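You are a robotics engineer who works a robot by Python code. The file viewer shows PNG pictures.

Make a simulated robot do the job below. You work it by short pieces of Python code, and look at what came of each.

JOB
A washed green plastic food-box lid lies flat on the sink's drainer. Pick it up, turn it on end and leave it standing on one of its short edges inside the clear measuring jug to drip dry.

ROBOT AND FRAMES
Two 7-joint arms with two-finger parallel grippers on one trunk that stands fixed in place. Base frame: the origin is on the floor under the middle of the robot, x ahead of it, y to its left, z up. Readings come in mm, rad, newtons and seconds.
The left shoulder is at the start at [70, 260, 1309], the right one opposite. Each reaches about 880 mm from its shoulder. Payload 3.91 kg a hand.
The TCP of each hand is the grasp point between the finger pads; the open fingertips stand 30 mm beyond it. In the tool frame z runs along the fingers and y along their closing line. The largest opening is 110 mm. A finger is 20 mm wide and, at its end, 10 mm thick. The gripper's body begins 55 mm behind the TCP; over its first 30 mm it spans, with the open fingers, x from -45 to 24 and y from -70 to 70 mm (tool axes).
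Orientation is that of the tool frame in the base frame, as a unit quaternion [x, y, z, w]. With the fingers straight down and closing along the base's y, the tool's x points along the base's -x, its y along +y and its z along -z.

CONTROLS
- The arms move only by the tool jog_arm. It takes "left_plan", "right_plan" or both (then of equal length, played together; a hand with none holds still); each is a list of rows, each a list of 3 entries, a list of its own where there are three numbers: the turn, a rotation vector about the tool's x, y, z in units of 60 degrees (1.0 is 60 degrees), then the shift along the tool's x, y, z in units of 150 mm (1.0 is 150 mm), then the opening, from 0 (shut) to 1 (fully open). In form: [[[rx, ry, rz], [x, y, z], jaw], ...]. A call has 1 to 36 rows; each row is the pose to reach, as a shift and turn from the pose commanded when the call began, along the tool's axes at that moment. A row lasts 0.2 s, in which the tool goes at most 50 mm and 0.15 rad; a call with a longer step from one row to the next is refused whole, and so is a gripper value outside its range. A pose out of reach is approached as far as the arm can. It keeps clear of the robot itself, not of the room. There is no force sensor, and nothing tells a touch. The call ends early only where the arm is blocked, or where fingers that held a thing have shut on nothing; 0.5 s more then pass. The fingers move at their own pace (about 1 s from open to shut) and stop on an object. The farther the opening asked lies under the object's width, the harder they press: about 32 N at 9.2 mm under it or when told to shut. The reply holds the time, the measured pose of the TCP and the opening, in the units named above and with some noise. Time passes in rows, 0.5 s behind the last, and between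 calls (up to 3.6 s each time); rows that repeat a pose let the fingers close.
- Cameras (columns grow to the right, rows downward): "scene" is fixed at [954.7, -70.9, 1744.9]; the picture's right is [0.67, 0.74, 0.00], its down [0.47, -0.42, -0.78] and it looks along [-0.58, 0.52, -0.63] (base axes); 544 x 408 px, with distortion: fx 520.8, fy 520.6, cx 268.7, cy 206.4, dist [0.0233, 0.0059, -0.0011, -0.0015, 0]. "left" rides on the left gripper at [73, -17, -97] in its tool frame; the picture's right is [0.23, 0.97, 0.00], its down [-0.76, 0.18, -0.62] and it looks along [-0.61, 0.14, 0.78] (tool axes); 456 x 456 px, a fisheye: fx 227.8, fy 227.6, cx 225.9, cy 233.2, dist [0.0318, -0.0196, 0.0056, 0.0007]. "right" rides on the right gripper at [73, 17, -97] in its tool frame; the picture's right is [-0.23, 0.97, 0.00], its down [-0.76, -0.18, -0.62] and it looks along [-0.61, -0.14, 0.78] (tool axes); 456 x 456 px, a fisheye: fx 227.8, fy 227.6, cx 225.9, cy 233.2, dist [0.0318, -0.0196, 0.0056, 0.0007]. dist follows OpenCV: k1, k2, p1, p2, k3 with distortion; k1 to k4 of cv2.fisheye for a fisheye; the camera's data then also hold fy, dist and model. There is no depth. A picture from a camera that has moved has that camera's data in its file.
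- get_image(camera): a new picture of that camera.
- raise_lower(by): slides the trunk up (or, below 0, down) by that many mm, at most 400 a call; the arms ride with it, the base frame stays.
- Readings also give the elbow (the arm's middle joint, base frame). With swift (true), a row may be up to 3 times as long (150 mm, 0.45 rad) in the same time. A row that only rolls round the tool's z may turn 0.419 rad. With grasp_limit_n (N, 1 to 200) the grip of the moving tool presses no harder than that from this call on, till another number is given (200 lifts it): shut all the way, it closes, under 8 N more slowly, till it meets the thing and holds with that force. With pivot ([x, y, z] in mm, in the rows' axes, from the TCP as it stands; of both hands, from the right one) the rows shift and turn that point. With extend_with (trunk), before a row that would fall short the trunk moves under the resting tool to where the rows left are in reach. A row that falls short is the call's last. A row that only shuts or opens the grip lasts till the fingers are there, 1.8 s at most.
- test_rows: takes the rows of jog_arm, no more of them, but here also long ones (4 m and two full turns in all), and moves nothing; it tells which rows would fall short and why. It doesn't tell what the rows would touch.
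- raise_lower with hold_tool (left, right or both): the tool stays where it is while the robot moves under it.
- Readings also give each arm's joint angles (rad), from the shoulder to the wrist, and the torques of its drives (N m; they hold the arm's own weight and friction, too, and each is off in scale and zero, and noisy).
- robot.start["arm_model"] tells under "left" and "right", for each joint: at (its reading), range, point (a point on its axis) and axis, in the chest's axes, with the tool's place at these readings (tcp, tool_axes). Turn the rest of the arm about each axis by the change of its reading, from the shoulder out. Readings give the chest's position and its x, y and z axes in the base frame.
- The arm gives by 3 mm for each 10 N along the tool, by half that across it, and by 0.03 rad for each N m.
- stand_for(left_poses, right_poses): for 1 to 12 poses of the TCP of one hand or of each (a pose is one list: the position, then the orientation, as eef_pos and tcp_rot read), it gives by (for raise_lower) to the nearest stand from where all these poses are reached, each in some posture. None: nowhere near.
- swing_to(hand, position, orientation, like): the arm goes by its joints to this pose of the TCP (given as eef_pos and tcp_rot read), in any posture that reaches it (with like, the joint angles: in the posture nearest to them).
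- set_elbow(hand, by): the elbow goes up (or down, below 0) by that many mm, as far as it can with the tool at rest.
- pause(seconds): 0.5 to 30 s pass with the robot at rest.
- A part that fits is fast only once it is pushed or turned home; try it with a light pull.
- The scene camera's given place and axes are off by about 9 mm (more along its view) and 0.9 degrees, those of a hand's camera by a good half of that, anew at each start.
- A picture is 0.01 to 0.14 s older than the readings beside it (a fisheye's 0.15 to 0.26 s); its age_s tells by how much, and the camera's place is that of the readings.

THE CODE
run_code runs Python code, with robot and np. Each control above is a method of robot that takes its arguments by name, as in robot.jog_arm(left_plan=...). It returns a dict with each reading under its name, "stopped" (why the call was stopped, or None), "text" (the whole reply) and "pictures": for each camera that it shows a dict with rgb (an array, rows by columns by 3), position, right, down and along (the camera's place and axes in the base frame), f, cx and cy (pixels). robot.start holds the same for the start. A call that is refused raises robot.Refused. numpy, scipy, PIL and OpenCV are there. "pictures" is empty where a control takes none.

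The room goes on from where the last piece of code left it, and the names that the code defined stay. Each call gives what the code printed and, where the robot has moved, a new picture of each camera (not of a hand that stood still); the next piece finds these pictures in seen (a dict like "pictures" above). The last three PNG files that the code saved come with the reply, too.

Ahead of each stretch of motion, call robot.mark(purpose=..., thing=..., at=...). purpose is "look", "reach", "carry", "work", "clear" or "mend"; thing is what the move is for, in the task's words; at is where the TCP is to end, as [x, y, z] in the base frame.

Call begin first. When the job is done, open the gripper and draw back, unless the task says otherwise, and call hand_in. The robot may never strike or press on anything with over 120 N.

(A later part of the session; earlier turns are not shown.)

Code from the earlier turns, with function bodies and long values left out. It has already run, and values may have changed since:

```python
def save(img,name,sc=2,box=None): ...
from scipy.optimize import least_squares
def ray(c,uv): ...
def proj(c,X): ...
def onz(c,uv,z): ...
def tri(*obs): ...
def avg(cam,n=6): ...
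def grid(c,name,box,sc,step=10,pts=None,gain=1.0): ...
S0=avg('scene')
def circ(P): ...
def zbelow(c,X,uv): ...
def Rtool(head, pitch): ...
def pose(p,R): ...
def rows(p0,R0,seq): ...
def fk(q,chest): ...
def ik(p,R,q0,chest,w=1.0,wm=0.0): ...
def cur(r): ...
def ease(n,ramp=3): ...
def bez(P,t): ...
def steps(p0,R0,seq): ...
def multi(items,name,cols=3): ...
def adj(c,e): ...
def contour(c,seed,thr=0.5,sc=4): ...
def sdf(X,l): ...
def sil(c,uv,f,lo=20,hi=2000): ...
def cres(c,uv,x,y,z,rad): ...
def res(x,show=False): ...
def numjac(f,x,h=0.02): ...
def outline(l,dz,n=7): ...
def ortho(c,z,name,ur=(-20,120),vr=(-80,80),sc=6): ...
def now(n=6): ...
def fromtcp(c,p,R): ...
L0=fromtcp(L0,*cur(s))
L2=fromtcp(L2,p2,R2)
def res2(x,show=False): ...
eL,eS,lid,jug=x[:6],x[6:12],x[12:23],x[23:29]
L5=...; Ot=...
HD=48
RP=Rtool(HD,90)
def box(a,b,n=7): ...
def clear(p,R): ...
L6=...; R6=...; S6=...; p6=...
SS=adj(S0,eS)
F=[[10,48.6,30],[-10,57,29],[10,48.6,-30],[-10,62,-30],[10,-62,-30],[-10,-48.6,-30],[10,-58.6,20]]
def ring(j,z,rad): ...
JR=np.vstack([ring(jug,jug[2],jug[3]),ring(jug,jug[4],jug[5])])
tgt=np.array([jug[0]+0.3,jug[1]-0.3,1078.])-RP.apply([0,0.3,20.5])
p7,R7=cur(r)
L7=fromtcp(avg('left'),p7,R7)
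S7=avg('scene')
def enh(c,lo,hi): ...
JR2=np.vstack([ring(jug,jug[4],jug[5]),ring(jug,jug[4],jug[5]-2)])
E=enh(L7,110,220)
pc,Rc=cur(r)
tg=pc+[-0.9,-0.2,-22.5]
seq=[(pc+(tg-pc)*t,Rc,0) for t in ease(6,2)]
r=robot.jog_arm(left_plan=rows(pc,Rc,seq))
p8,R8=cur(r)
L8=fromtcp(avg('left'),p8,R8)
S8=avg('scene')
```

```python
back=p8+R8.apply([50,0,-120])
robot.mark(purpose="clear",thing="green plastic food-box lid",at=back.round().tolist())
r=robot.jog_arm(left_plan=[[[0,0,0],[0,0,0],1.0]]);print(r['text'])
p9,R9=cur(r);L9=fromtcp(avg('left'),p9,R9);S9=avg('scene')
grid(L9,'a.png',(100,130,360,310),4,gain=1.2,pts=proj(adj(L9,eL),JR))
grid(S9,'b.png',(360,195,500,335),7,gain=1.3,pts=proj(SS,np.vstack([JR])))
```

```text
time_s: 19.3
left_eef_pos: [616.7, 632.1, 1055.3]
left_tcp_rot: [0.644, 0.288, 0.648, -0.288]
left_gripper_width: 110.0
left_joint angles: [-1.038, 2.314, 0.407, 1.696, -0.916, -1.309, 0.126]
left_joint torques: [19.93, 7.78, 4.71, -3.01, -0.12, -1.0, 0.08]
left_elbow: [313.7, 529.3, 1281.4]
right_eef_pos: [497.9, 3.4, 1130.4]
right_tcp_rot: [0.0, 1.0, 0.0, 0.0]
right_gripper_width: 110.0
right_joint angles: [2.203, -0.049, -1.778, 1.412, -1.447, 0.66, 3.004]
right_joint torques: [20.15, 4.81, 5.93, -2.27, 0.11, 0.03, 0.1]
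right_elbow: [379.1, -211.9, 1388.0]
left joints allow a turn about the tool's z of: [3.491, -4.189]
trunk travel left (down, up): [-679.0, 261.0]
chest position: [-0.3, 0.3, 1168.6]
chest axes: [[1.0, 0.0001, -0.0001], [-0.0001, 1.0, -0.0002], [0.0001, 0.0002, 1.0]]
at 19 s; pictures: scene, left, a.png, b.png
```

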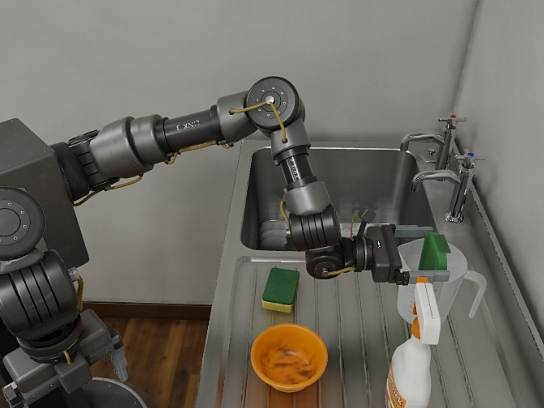

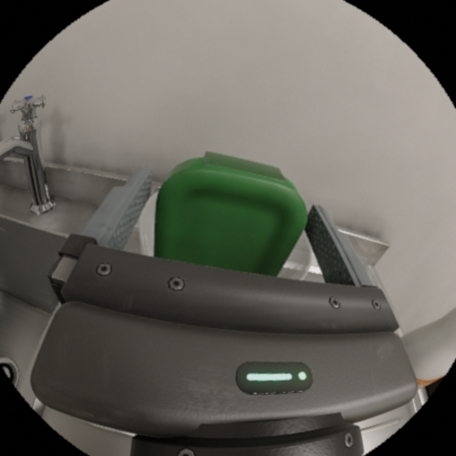

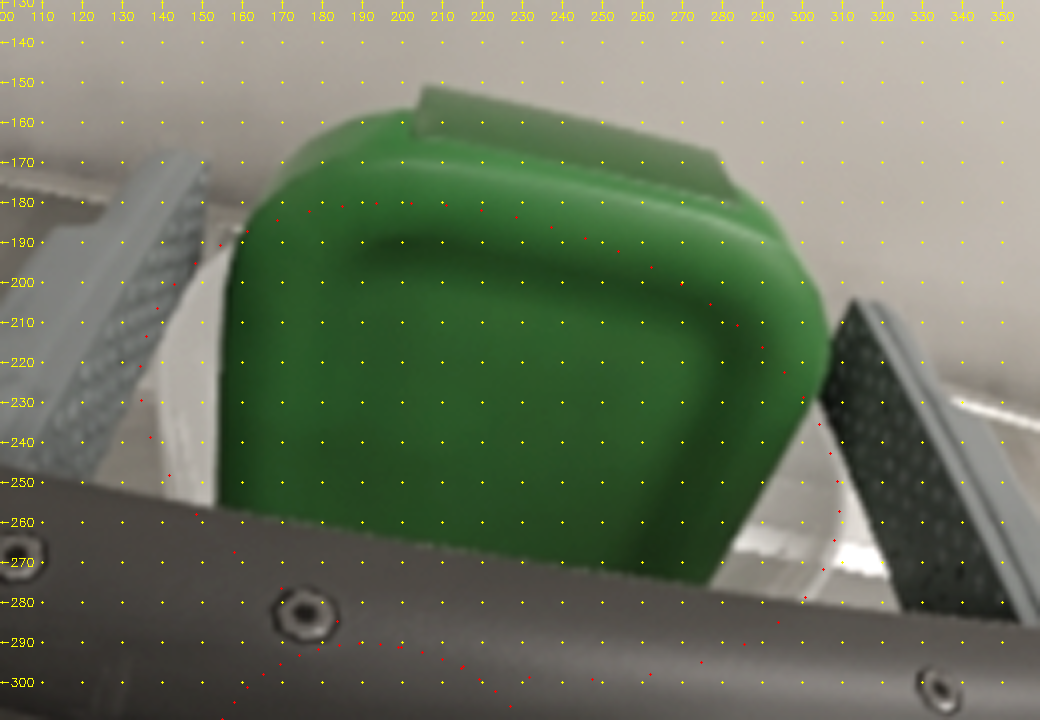

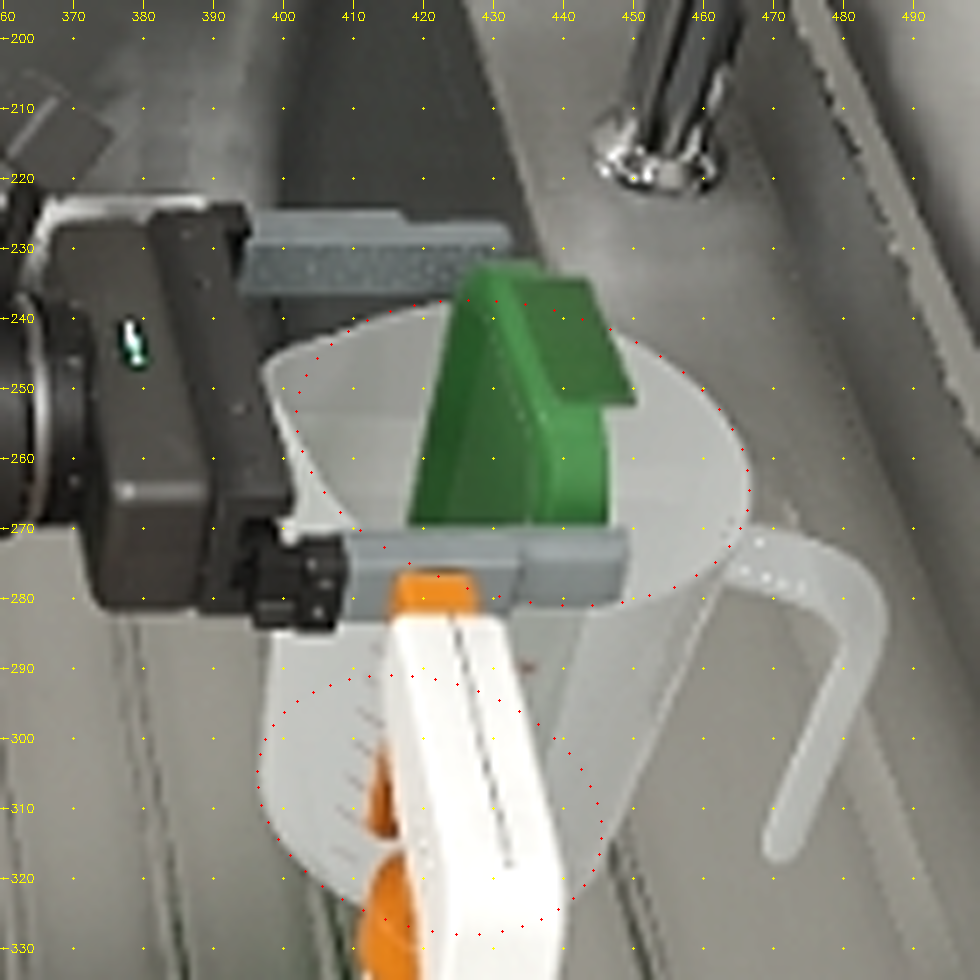

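```python
def auto(c,box,lo=2,hi=98,mask=60):
    g=c['rgb'].astype(float).mean(2);b=g[box[1]:box[3],box[0]:box[2]];b=b[b>mask];a,z=np.percentile(b,[lo,hi])
    d=dict(c);d['rgb']=np.repeat(np.clip((g-a)/(z-a)*196,0,196).astype(np.uint8)[...,None],3,2);return d
multi([(auto(L2,(340,25,430,125),1,90),(325,10,445,135),6,None),(auto(L5,(345,25,435,125),1,90),(330,10,450,135),6,None)],'a.png',2)
rg=lambda c:(c['rgb'].astype(float)[...,1]-c['rgb'].astype(float)[...,[0,2]].mean(2))
S9b=avg('scene',16)
g0=S0['rgb'].astype(float).mean(2);g9=S9b['rgb'].astype(float).mean(2);k=g9[290:310,470:480].mean()/g0[290:310,470:480].mean()
D={'rgb':np.repeat(np.clip(100+5*(g9-k*g0),0,196).astype(np.uint8)[...,None],3,2)}
multi([(enh(S9b,110,170),(385,260,475,340),8,None),(D,(385,260,475,340),8,proj(SS,p9+R9.apply(Ot)))],'b.png',2)
```

```text
at 19 s; pictures: a.png, t.png, b.png
```

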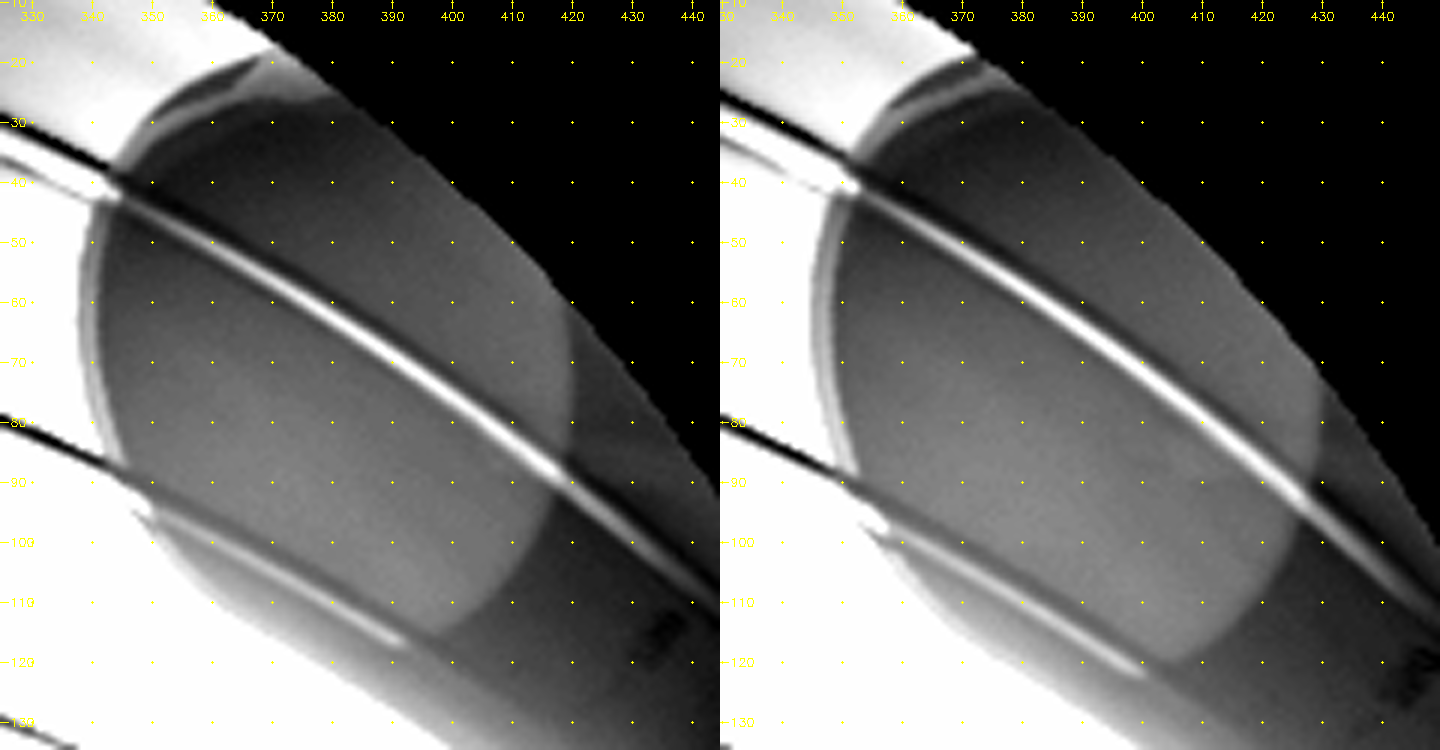

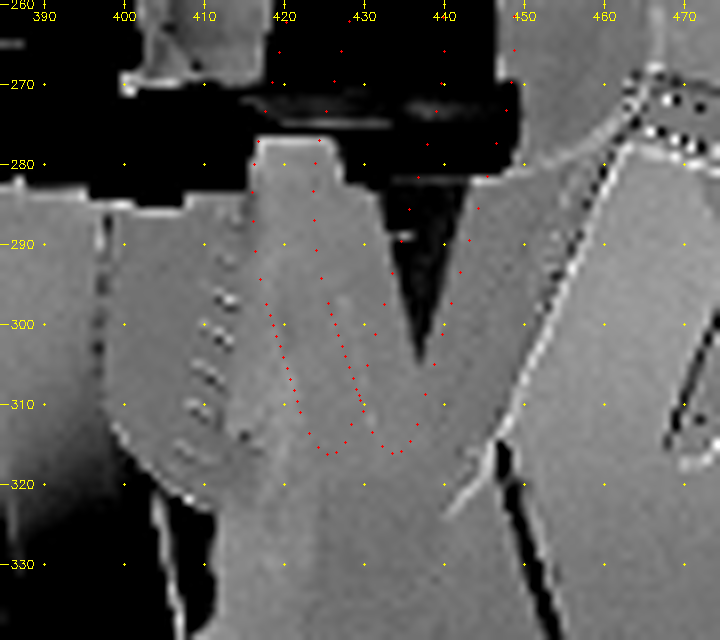

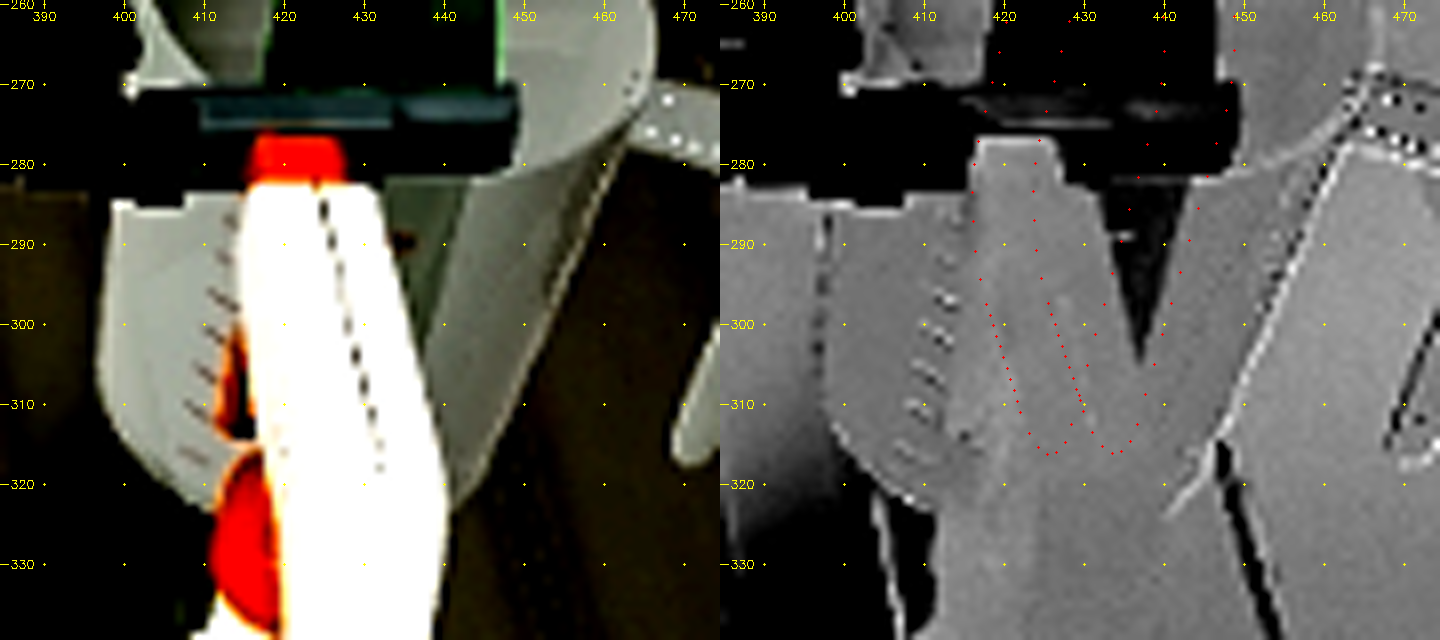

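```python
i2=[(340.7,60),(342.3,47),(347,37.5),(355,30.5),(365,26.3),(341.5,73),(344,84)];r2=[(420.3,70),(419.8,82),(416.5,95),(411,105),(402,113.5)]
i5=[(348.3,62),(350,47),(355,35.5),(363,29),(375,25),(349.5,77),(352,87)];r5=[(429.7,78),(428,90),(423,103),(416,112.5),(408,119)]
o2=[(337.3,62),(338.7,48),(343,37),(350,29),(360,22.3),(338.5,76),(341,85)];o5=[(344.7,62),(346,48),(351,35.5),(360,25.5),(370,20),(345.5,76),(348,87)]
A2=adj(L2,eL);A5=adj(L5,eL)
for nm,A,P in [('in2',A2,i2),('far2',A2,r2),('out2',A2,o2),('in5',A5,i5),('far5',A5,r5),('out5',A5,o5)]:
    for z in (895,900,905,910):
        X=onz(A,P,z);print(nm,z,np.hypot(X[:,0]-jug[0],X[:,1]-jug[1]).round(1))
A9=adj(L9,eL)
for z in (1038,1041,1044):
    X=onz(A9,[(138.3,225),(139.5,240),(141,212),(148,198),(310.5,252),(309,265),(305.5,275),(307,238)],z);print(z,circ(X))
# lid length in the upright view
cU=contour(S6,(440,240),0.4)[::8];cU=cU[(cU[:,1]>217)|((cU[:,1]<198)&(cU[:,0]<446))]
def fu(l):
    def f(X):
        Q=R6.inv().apply(X-p6)*[1,-1,-1];return sdf(Q,[l[0],0,-l[1],0,l[2],97.6,29,l[3],3.5,l[4],0])
    return sil(SS,cU,f)
q=least_squares(fu,[-60,12,167,17,0],jac=lambda x:numjac(fu,x));print(q.x,np.sqrt((q.fun**2).mean()))
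multi([(auto(L9,(135,190,160,255),5,99,110),(120,175,180,265),10,None),(auto(L9,(280,230,320,280),5,90,110),(270,200,330,290),10,None)],'a.png',2)
```

```text
in2 895 [45.7 46.5 46.3 45.2 44.4 45.8 46.3]
in2 900 [48.2 48.6 48.1 46.4 44.8 48.3 48.6]
in2 905 [50.7 50.9 50.  47.8 45.4 50.7 50.9]
in2 910 [53.1 53.1 51.9 49.3 46.2 53.2 53.3]
far2 895 [52.2 51.8 51.8 51.7 51.1]
far2 900 [47.3 47.  47.3 47.7 48. ]
far2 905 [42.5 42.1 42.8 43.9 45.2]
far2 910 [37.6 37.3 38.4 40.2 42.6]
out2 895 [49.  49.4 49.6 49.1 49.4 49.4 49.6]
out2 900 [51.4 51.6 51.4 50.4 49.9 51.8 51.8]
out2 905 [53.8 53.8 53.3 51.8 50.5 54.1 54.1]
out2 910 [56.3 56.  55.2 53.3 51.4 56.5 56.3]
in5 895 [45.  45.9 46.5 45.5 44.3 45.  45.4]
in5 900 [47.6 48.2 48.3 46.7 44.5 47.6 47.8]
in5 905 [50.3 50.6 50.2 48.1 45.1 50.3 50.3]
in5 910 [53.  53.  52.3 49.7 45.9 52.9 52.8]
far5 895 [52.4 52.  51.5 50.9 50.6]
far5 900 [47.2 46.9 46.9 47.  47.5]
far5 905 [41.9 41.8 42.3 43.3 44.7]
far5 910 [36.7 36.7 37.9 39.8 42.2]
out5 895 [48.4 49.  49.3 49.3 49.6 48.7 49.1]
out5 900 [50.9 51.3 51.2 50.4 49.9 51.2 51.5]
out5 905 [53.5 53.7 53.1 51.8 50.5 53.8 53.9]
out5 910 [56.1 56.1 55.2 53.2 51.3 56.3 56.3]
1038 (array([634.2, 649.1,  61.1]), np.float64(0.9))
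1041 (array([630.8, 646.6,  59.1]), np.float64(0.8))
1044 (array([627.3, 644. ,  57.1]), np.float64(0.8))
[ 56.94  10.28 404.04  18.3   -0.41] 0.0999224491779138
at 19 s; pictures: t.png, a.png
```

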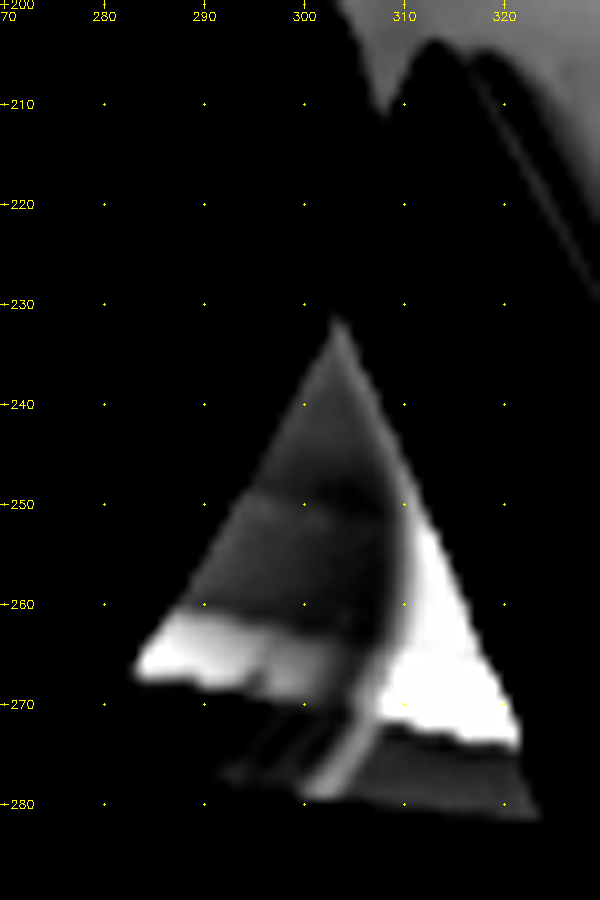

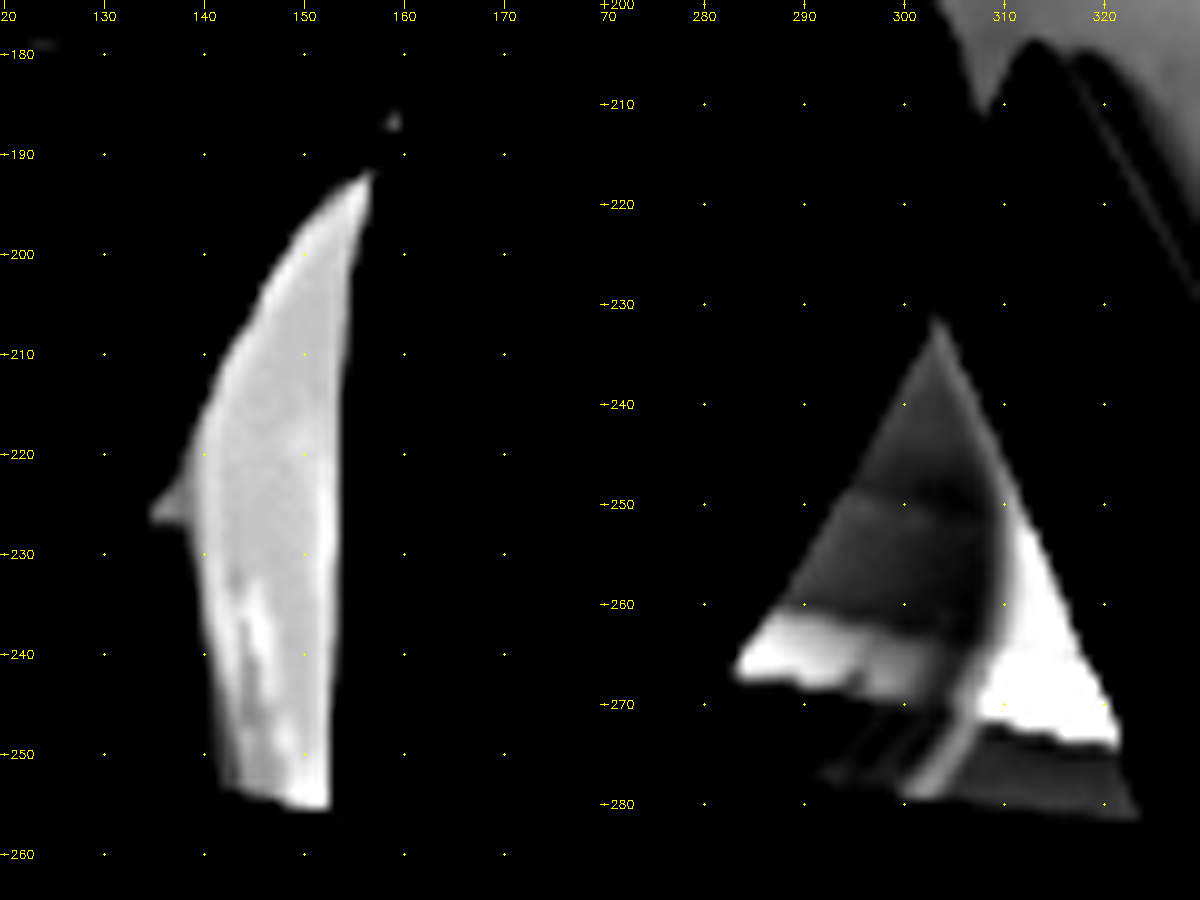

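```python
robot.mark(purpose="work",thing="green plastic food-box lid",at=p9.round().tolist())
r=robot.jog_arm(left_plan=rows(p9,R9,[(p9+[0,0,5.5],R9,0.97),(p9+[0,0,11],R9,0.94)]))
pa,Ra=cur(r);print(pa,r['left_gripper_width'])
dz=min(10.5,pa[2]-1054.5)
seq=[(pa,Ra,0)]+[(pa-[0,0,dz*t],Ra,0) for t in ease(5,1)]
r=robot.jog_arm(left_plan=rows(pa,Ra,seq),grasp_limit_n=6);print(r['text'])
p10,R10=cur(r);L10=fromtcp(avg('left'),p10,R10);S10=avg('scene')
grid(L10,'a.png',(100,130,360,310),4,gain=1.2)
grid(S10,'b.png',(360,195,500,335),7,gain=1.3,pts=proj(SS,np.vstack([JR])))
```

```text
[ 616.3  633.3 1065.3] 103.2
time_s: 23.0
left_eef_pos: [615.8, 631.1, 1063.7]
left_tcp_rot: [0.637, 0.286, 0.653, -0.293]
left_gripper_width: 81.0
left_joint angles: [-1.037, 2.316, 0.415, 1.686, -0.92, -1.316, 0.119]
left_joint torques: [10.9, 5.42, 2.33, 0.79, 0.5, 2.15, 0.25]
left_elbow: [313.5, 530.5, 1282.1]
right_eef_pos: [497.0, 1.8, 1131.6]
right_tcp_rot: [0.0, 1.0, 0.001, 0.001]
right_gripper_width: 110.0
right_joint angles: [2.201, -0.049, -1.778, 1.412, -1.445, 0.658, 3.005]
right_joint torques: [19.38, 5.16, 5.8, -2.86, 0.13, 0.03, 0.14]
right_elbow: [378.2, -212.1, 1386.8]
left joints allow a turn about the tool's z of: [3.491, -4.189]
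trunk travel left (down, up): [-679.0, 261.0]
chest position: [-1.2, -0.5, 1169.1]
chest axes: [[1.0, 0.0003, 0.0019], [-0.0003, 1.0, 0.0015], [-0.0019, -0.0015, 1.0]]
at 23 s; pictures: scene, left, a.png, b.png
```

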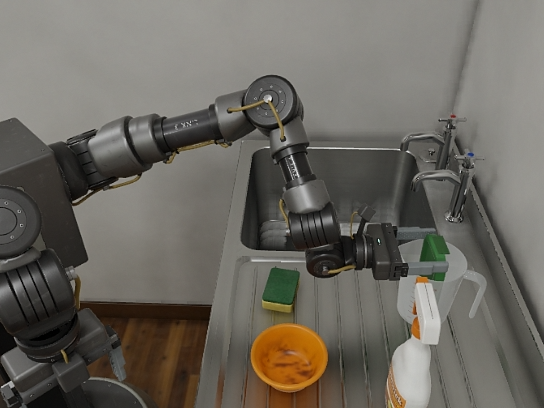

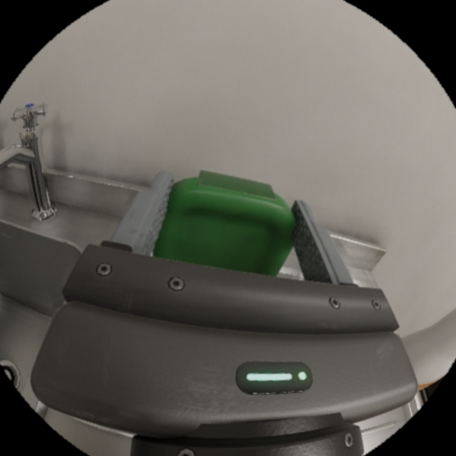

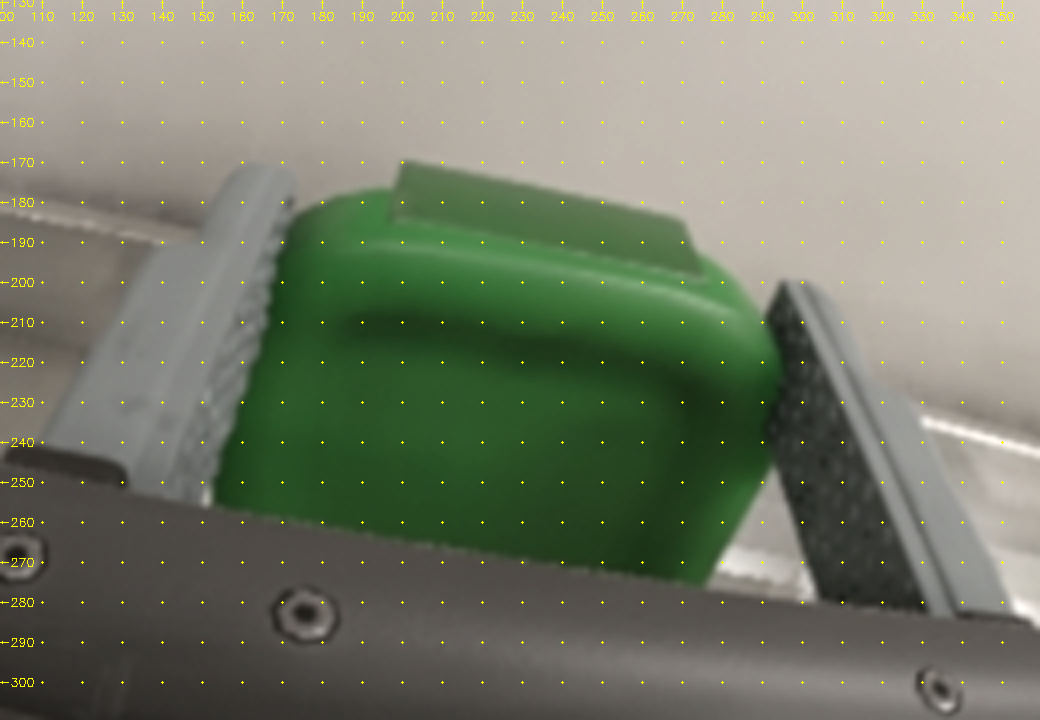

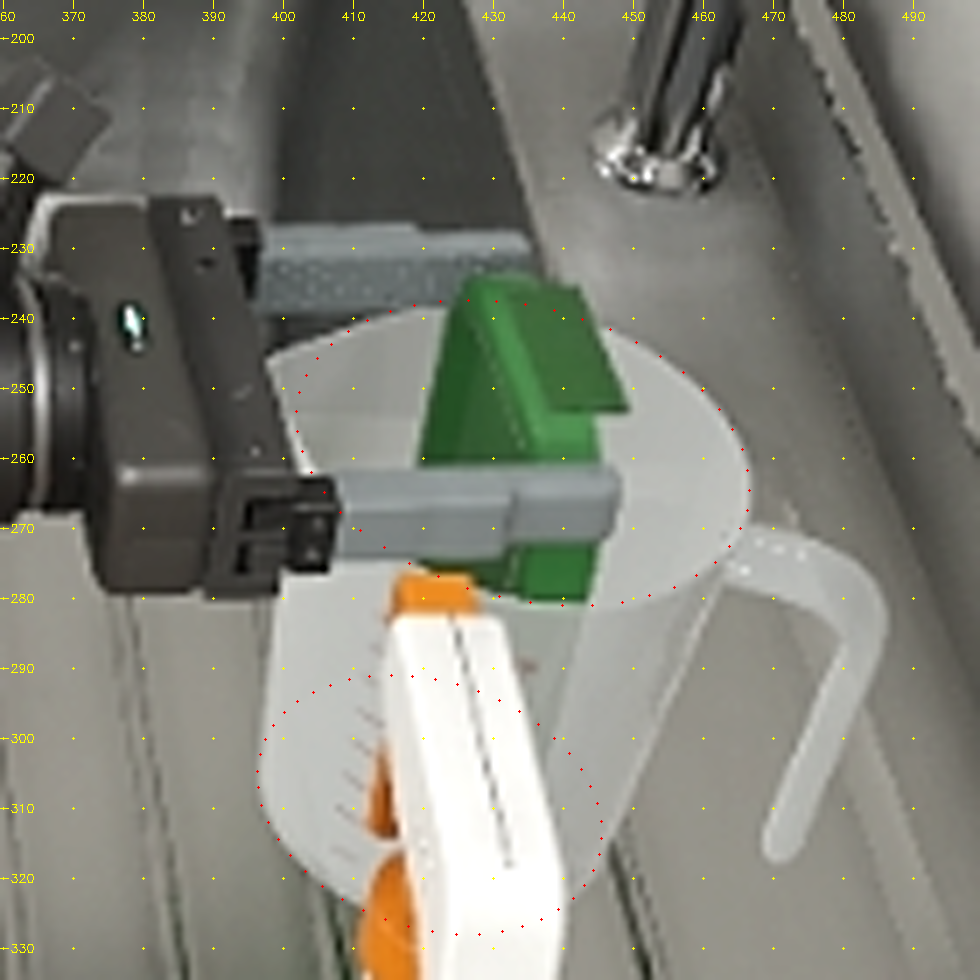

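```python
pcmd=pa-[0,0,dz];h=RP.apply([0,0,1])
end=pcmd-125*h+[0,0,55]
robot.mark(purpose="clear",thing="green plastic food-box lid",at=end.round().tolist())
st=pcmd+[0,0,16]
seq=[(pcmd+[0,0,7],Ra,1),(st,Ra,1)]+[(bez([st,st+[0,0,30]-15*h,end],t),Rtool(HD,90-18*t*t),1) for t in ease(8,2)]
print(steps(pcmd,Ra,seq));t=robot.test_rows(left_plan=rows(pcmd,Ra,seq))['text'];print(t)
if t.startswith('every'):
    r=robot.jog_arm(left_plan=rows(pcmd,Ra,seq),grasp_limit_n=25);print(r['text'])
    p11,R11=cur(r);L11=fromtcp(avg('left',10),p11,R11);S11=avg('scene')
    grid(L11,'a.png',(150,110,320,290),6,gain=1.2)
    grid(S11,'b.png',(360,195,500,335),7,gain=1.3,pts=proj(SS,np.vstack([JR])))
```

```text
(np.float64(29.1397494841668), 0.07853981633974481)
every row is in reach
time_s: 25.5
left_eef_pos: [533.8, 540.4, 1111.3]
left_tcp_rot: [0.738, 0.327, 0.54, -0.239]
left_gripper_width: 109.8
left_joint angles: [-0.707, 2.543, 0.319, 2.176, -1.429, -0.829, 0.766]
left_joint torques: [16.89, 9.06, 3.04, -2.7, -1.29, -0.57, 0.12]
left_elbow: [301.4, 463.7, 1391.7]
right_eef_pos: [498.4, 3.7, 1130.8]
right_tcp_rot: [0.0, 1.0, 0.0, 0.0]
right_gripper_width: 110.0
right_joint angles: [2.203, -0.049, -1.778, 1.41, -1.447, 0.661, 3.004]
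right_joint torques: [19.71, 5.19, 6.36, -2.34, 0.16, -0.11, 0.06]
right_elbow: [378.2, -212.2, 1387.4]
left joints allow a turn about the tool's z of: [3.665, -2.269]
trunk travel left (down, up): [-679.0, 261.0]
chest position: [-0.5, -0.3, 1168.2]
chest axes: [[1.0, 0.0001, -0.0001], [-0.0001, 1.0, -0.0002], [0.0001, 0.0002, 1.0]]
at 26 s; pictures: scene, left, a.png, b.png
```

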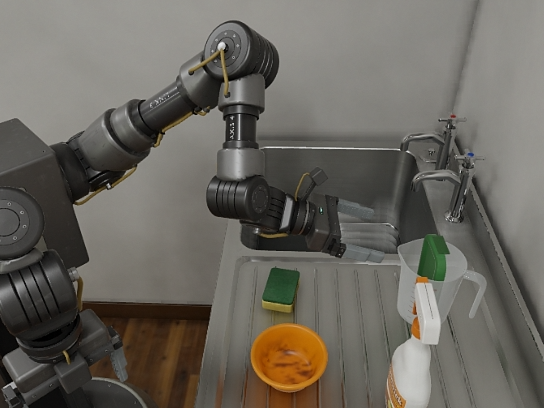

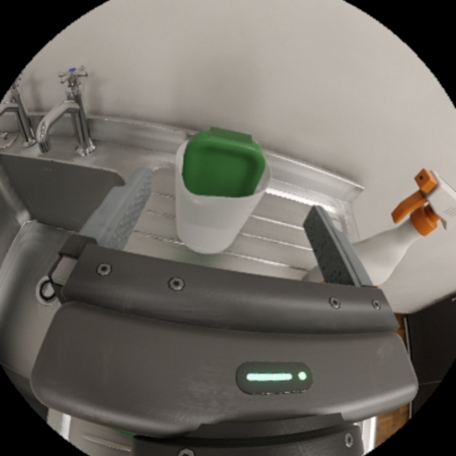

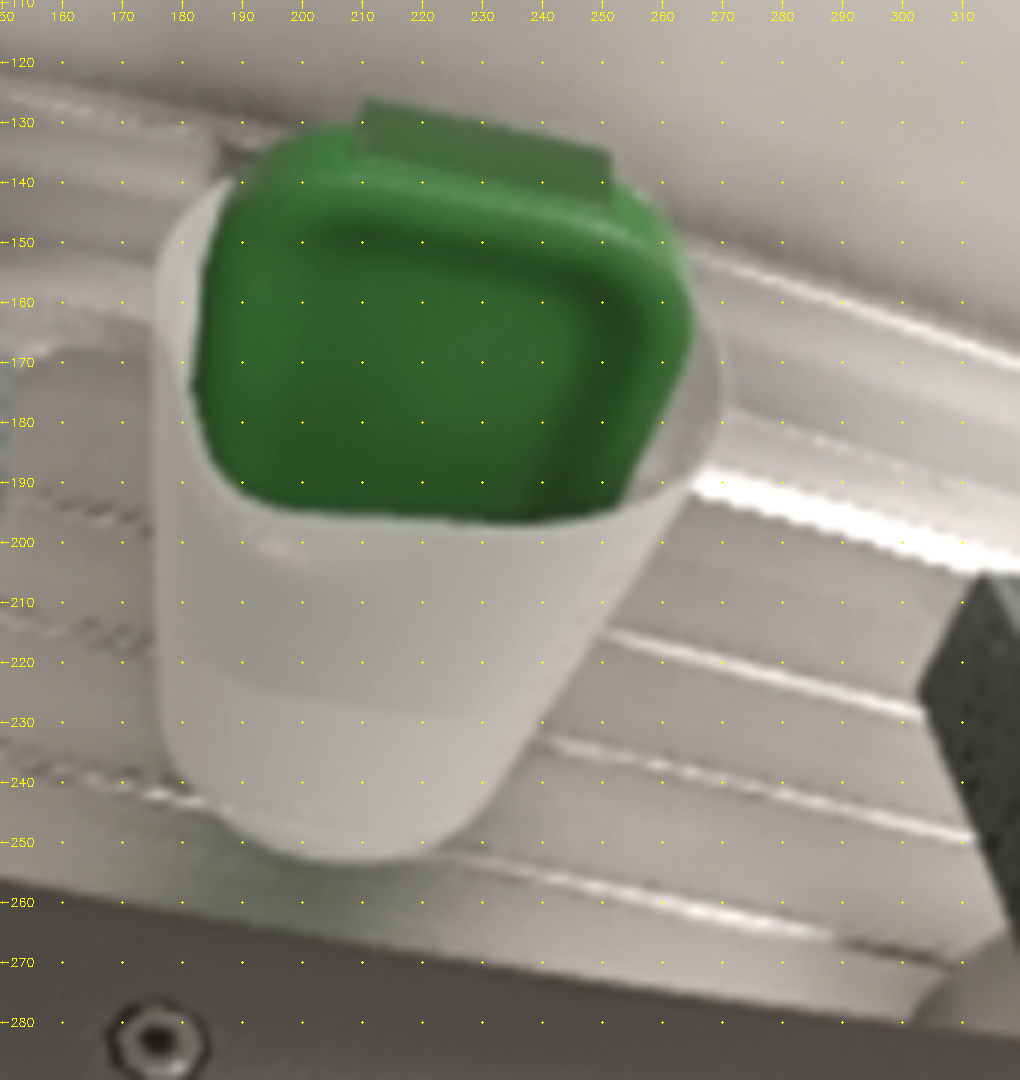

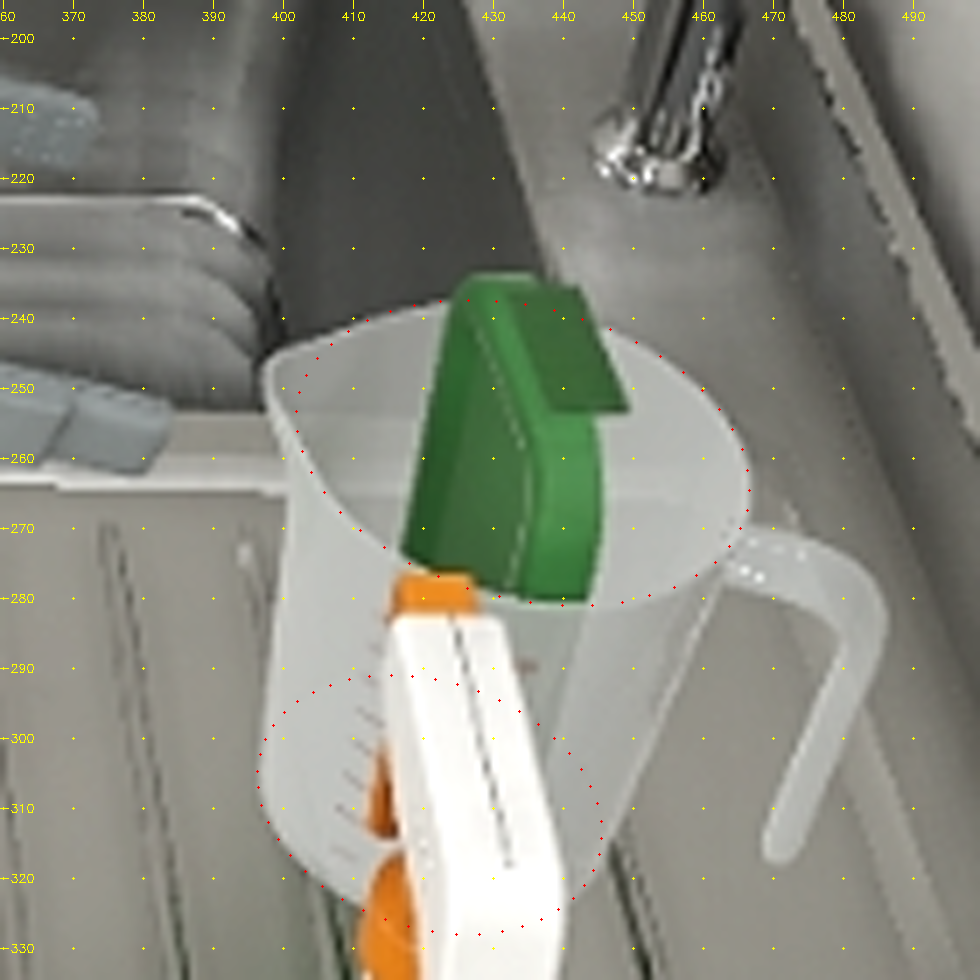

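```python
A=adj(L11,eL);face=p9+R9.apply([0,0,12.5])
for uv in [(200,225.5),(210,227.3),(220,228.5),(225,143)]:
    d=ray(A,uv);print(uv,A['position']+d*((face-A['position'])@h)/(d@h))
print(circ(onz(A,[(177,233),(181,241),(190,249),(200,253),(210,253.8),(220,252),(228,247)],895)))
save(np.hstack([S0['rgb'][100:,220:520],S11['rgb'][100:,220:520]]),'a.png',2)
```

```text
(200, 225.5) [617.64 648.07 908.55]
(210, 227.3) [629.9  637.03 908.64]
(220, 228.5) [641.99 626.15 910.43]
(225, 143) [ 620.69  645.33 1071.17]
(array([631.4, 646.8,  50.7]), np.float64(0.3))
at 26 s; pictures: a.png
```

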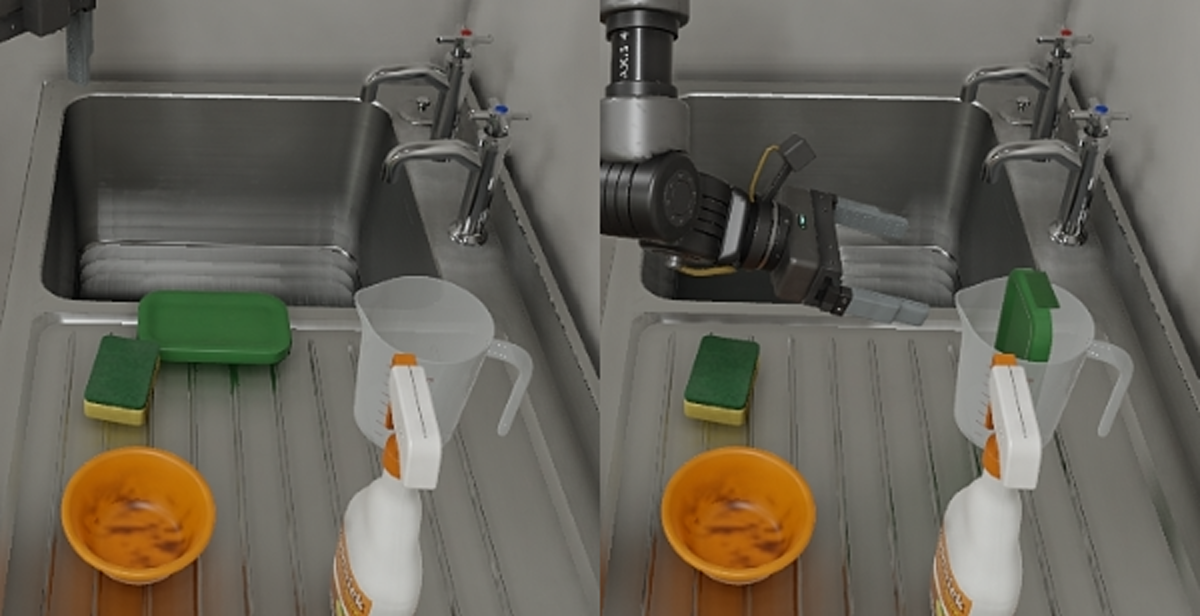

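Request:
hand_in()

```text
Handed in.
```

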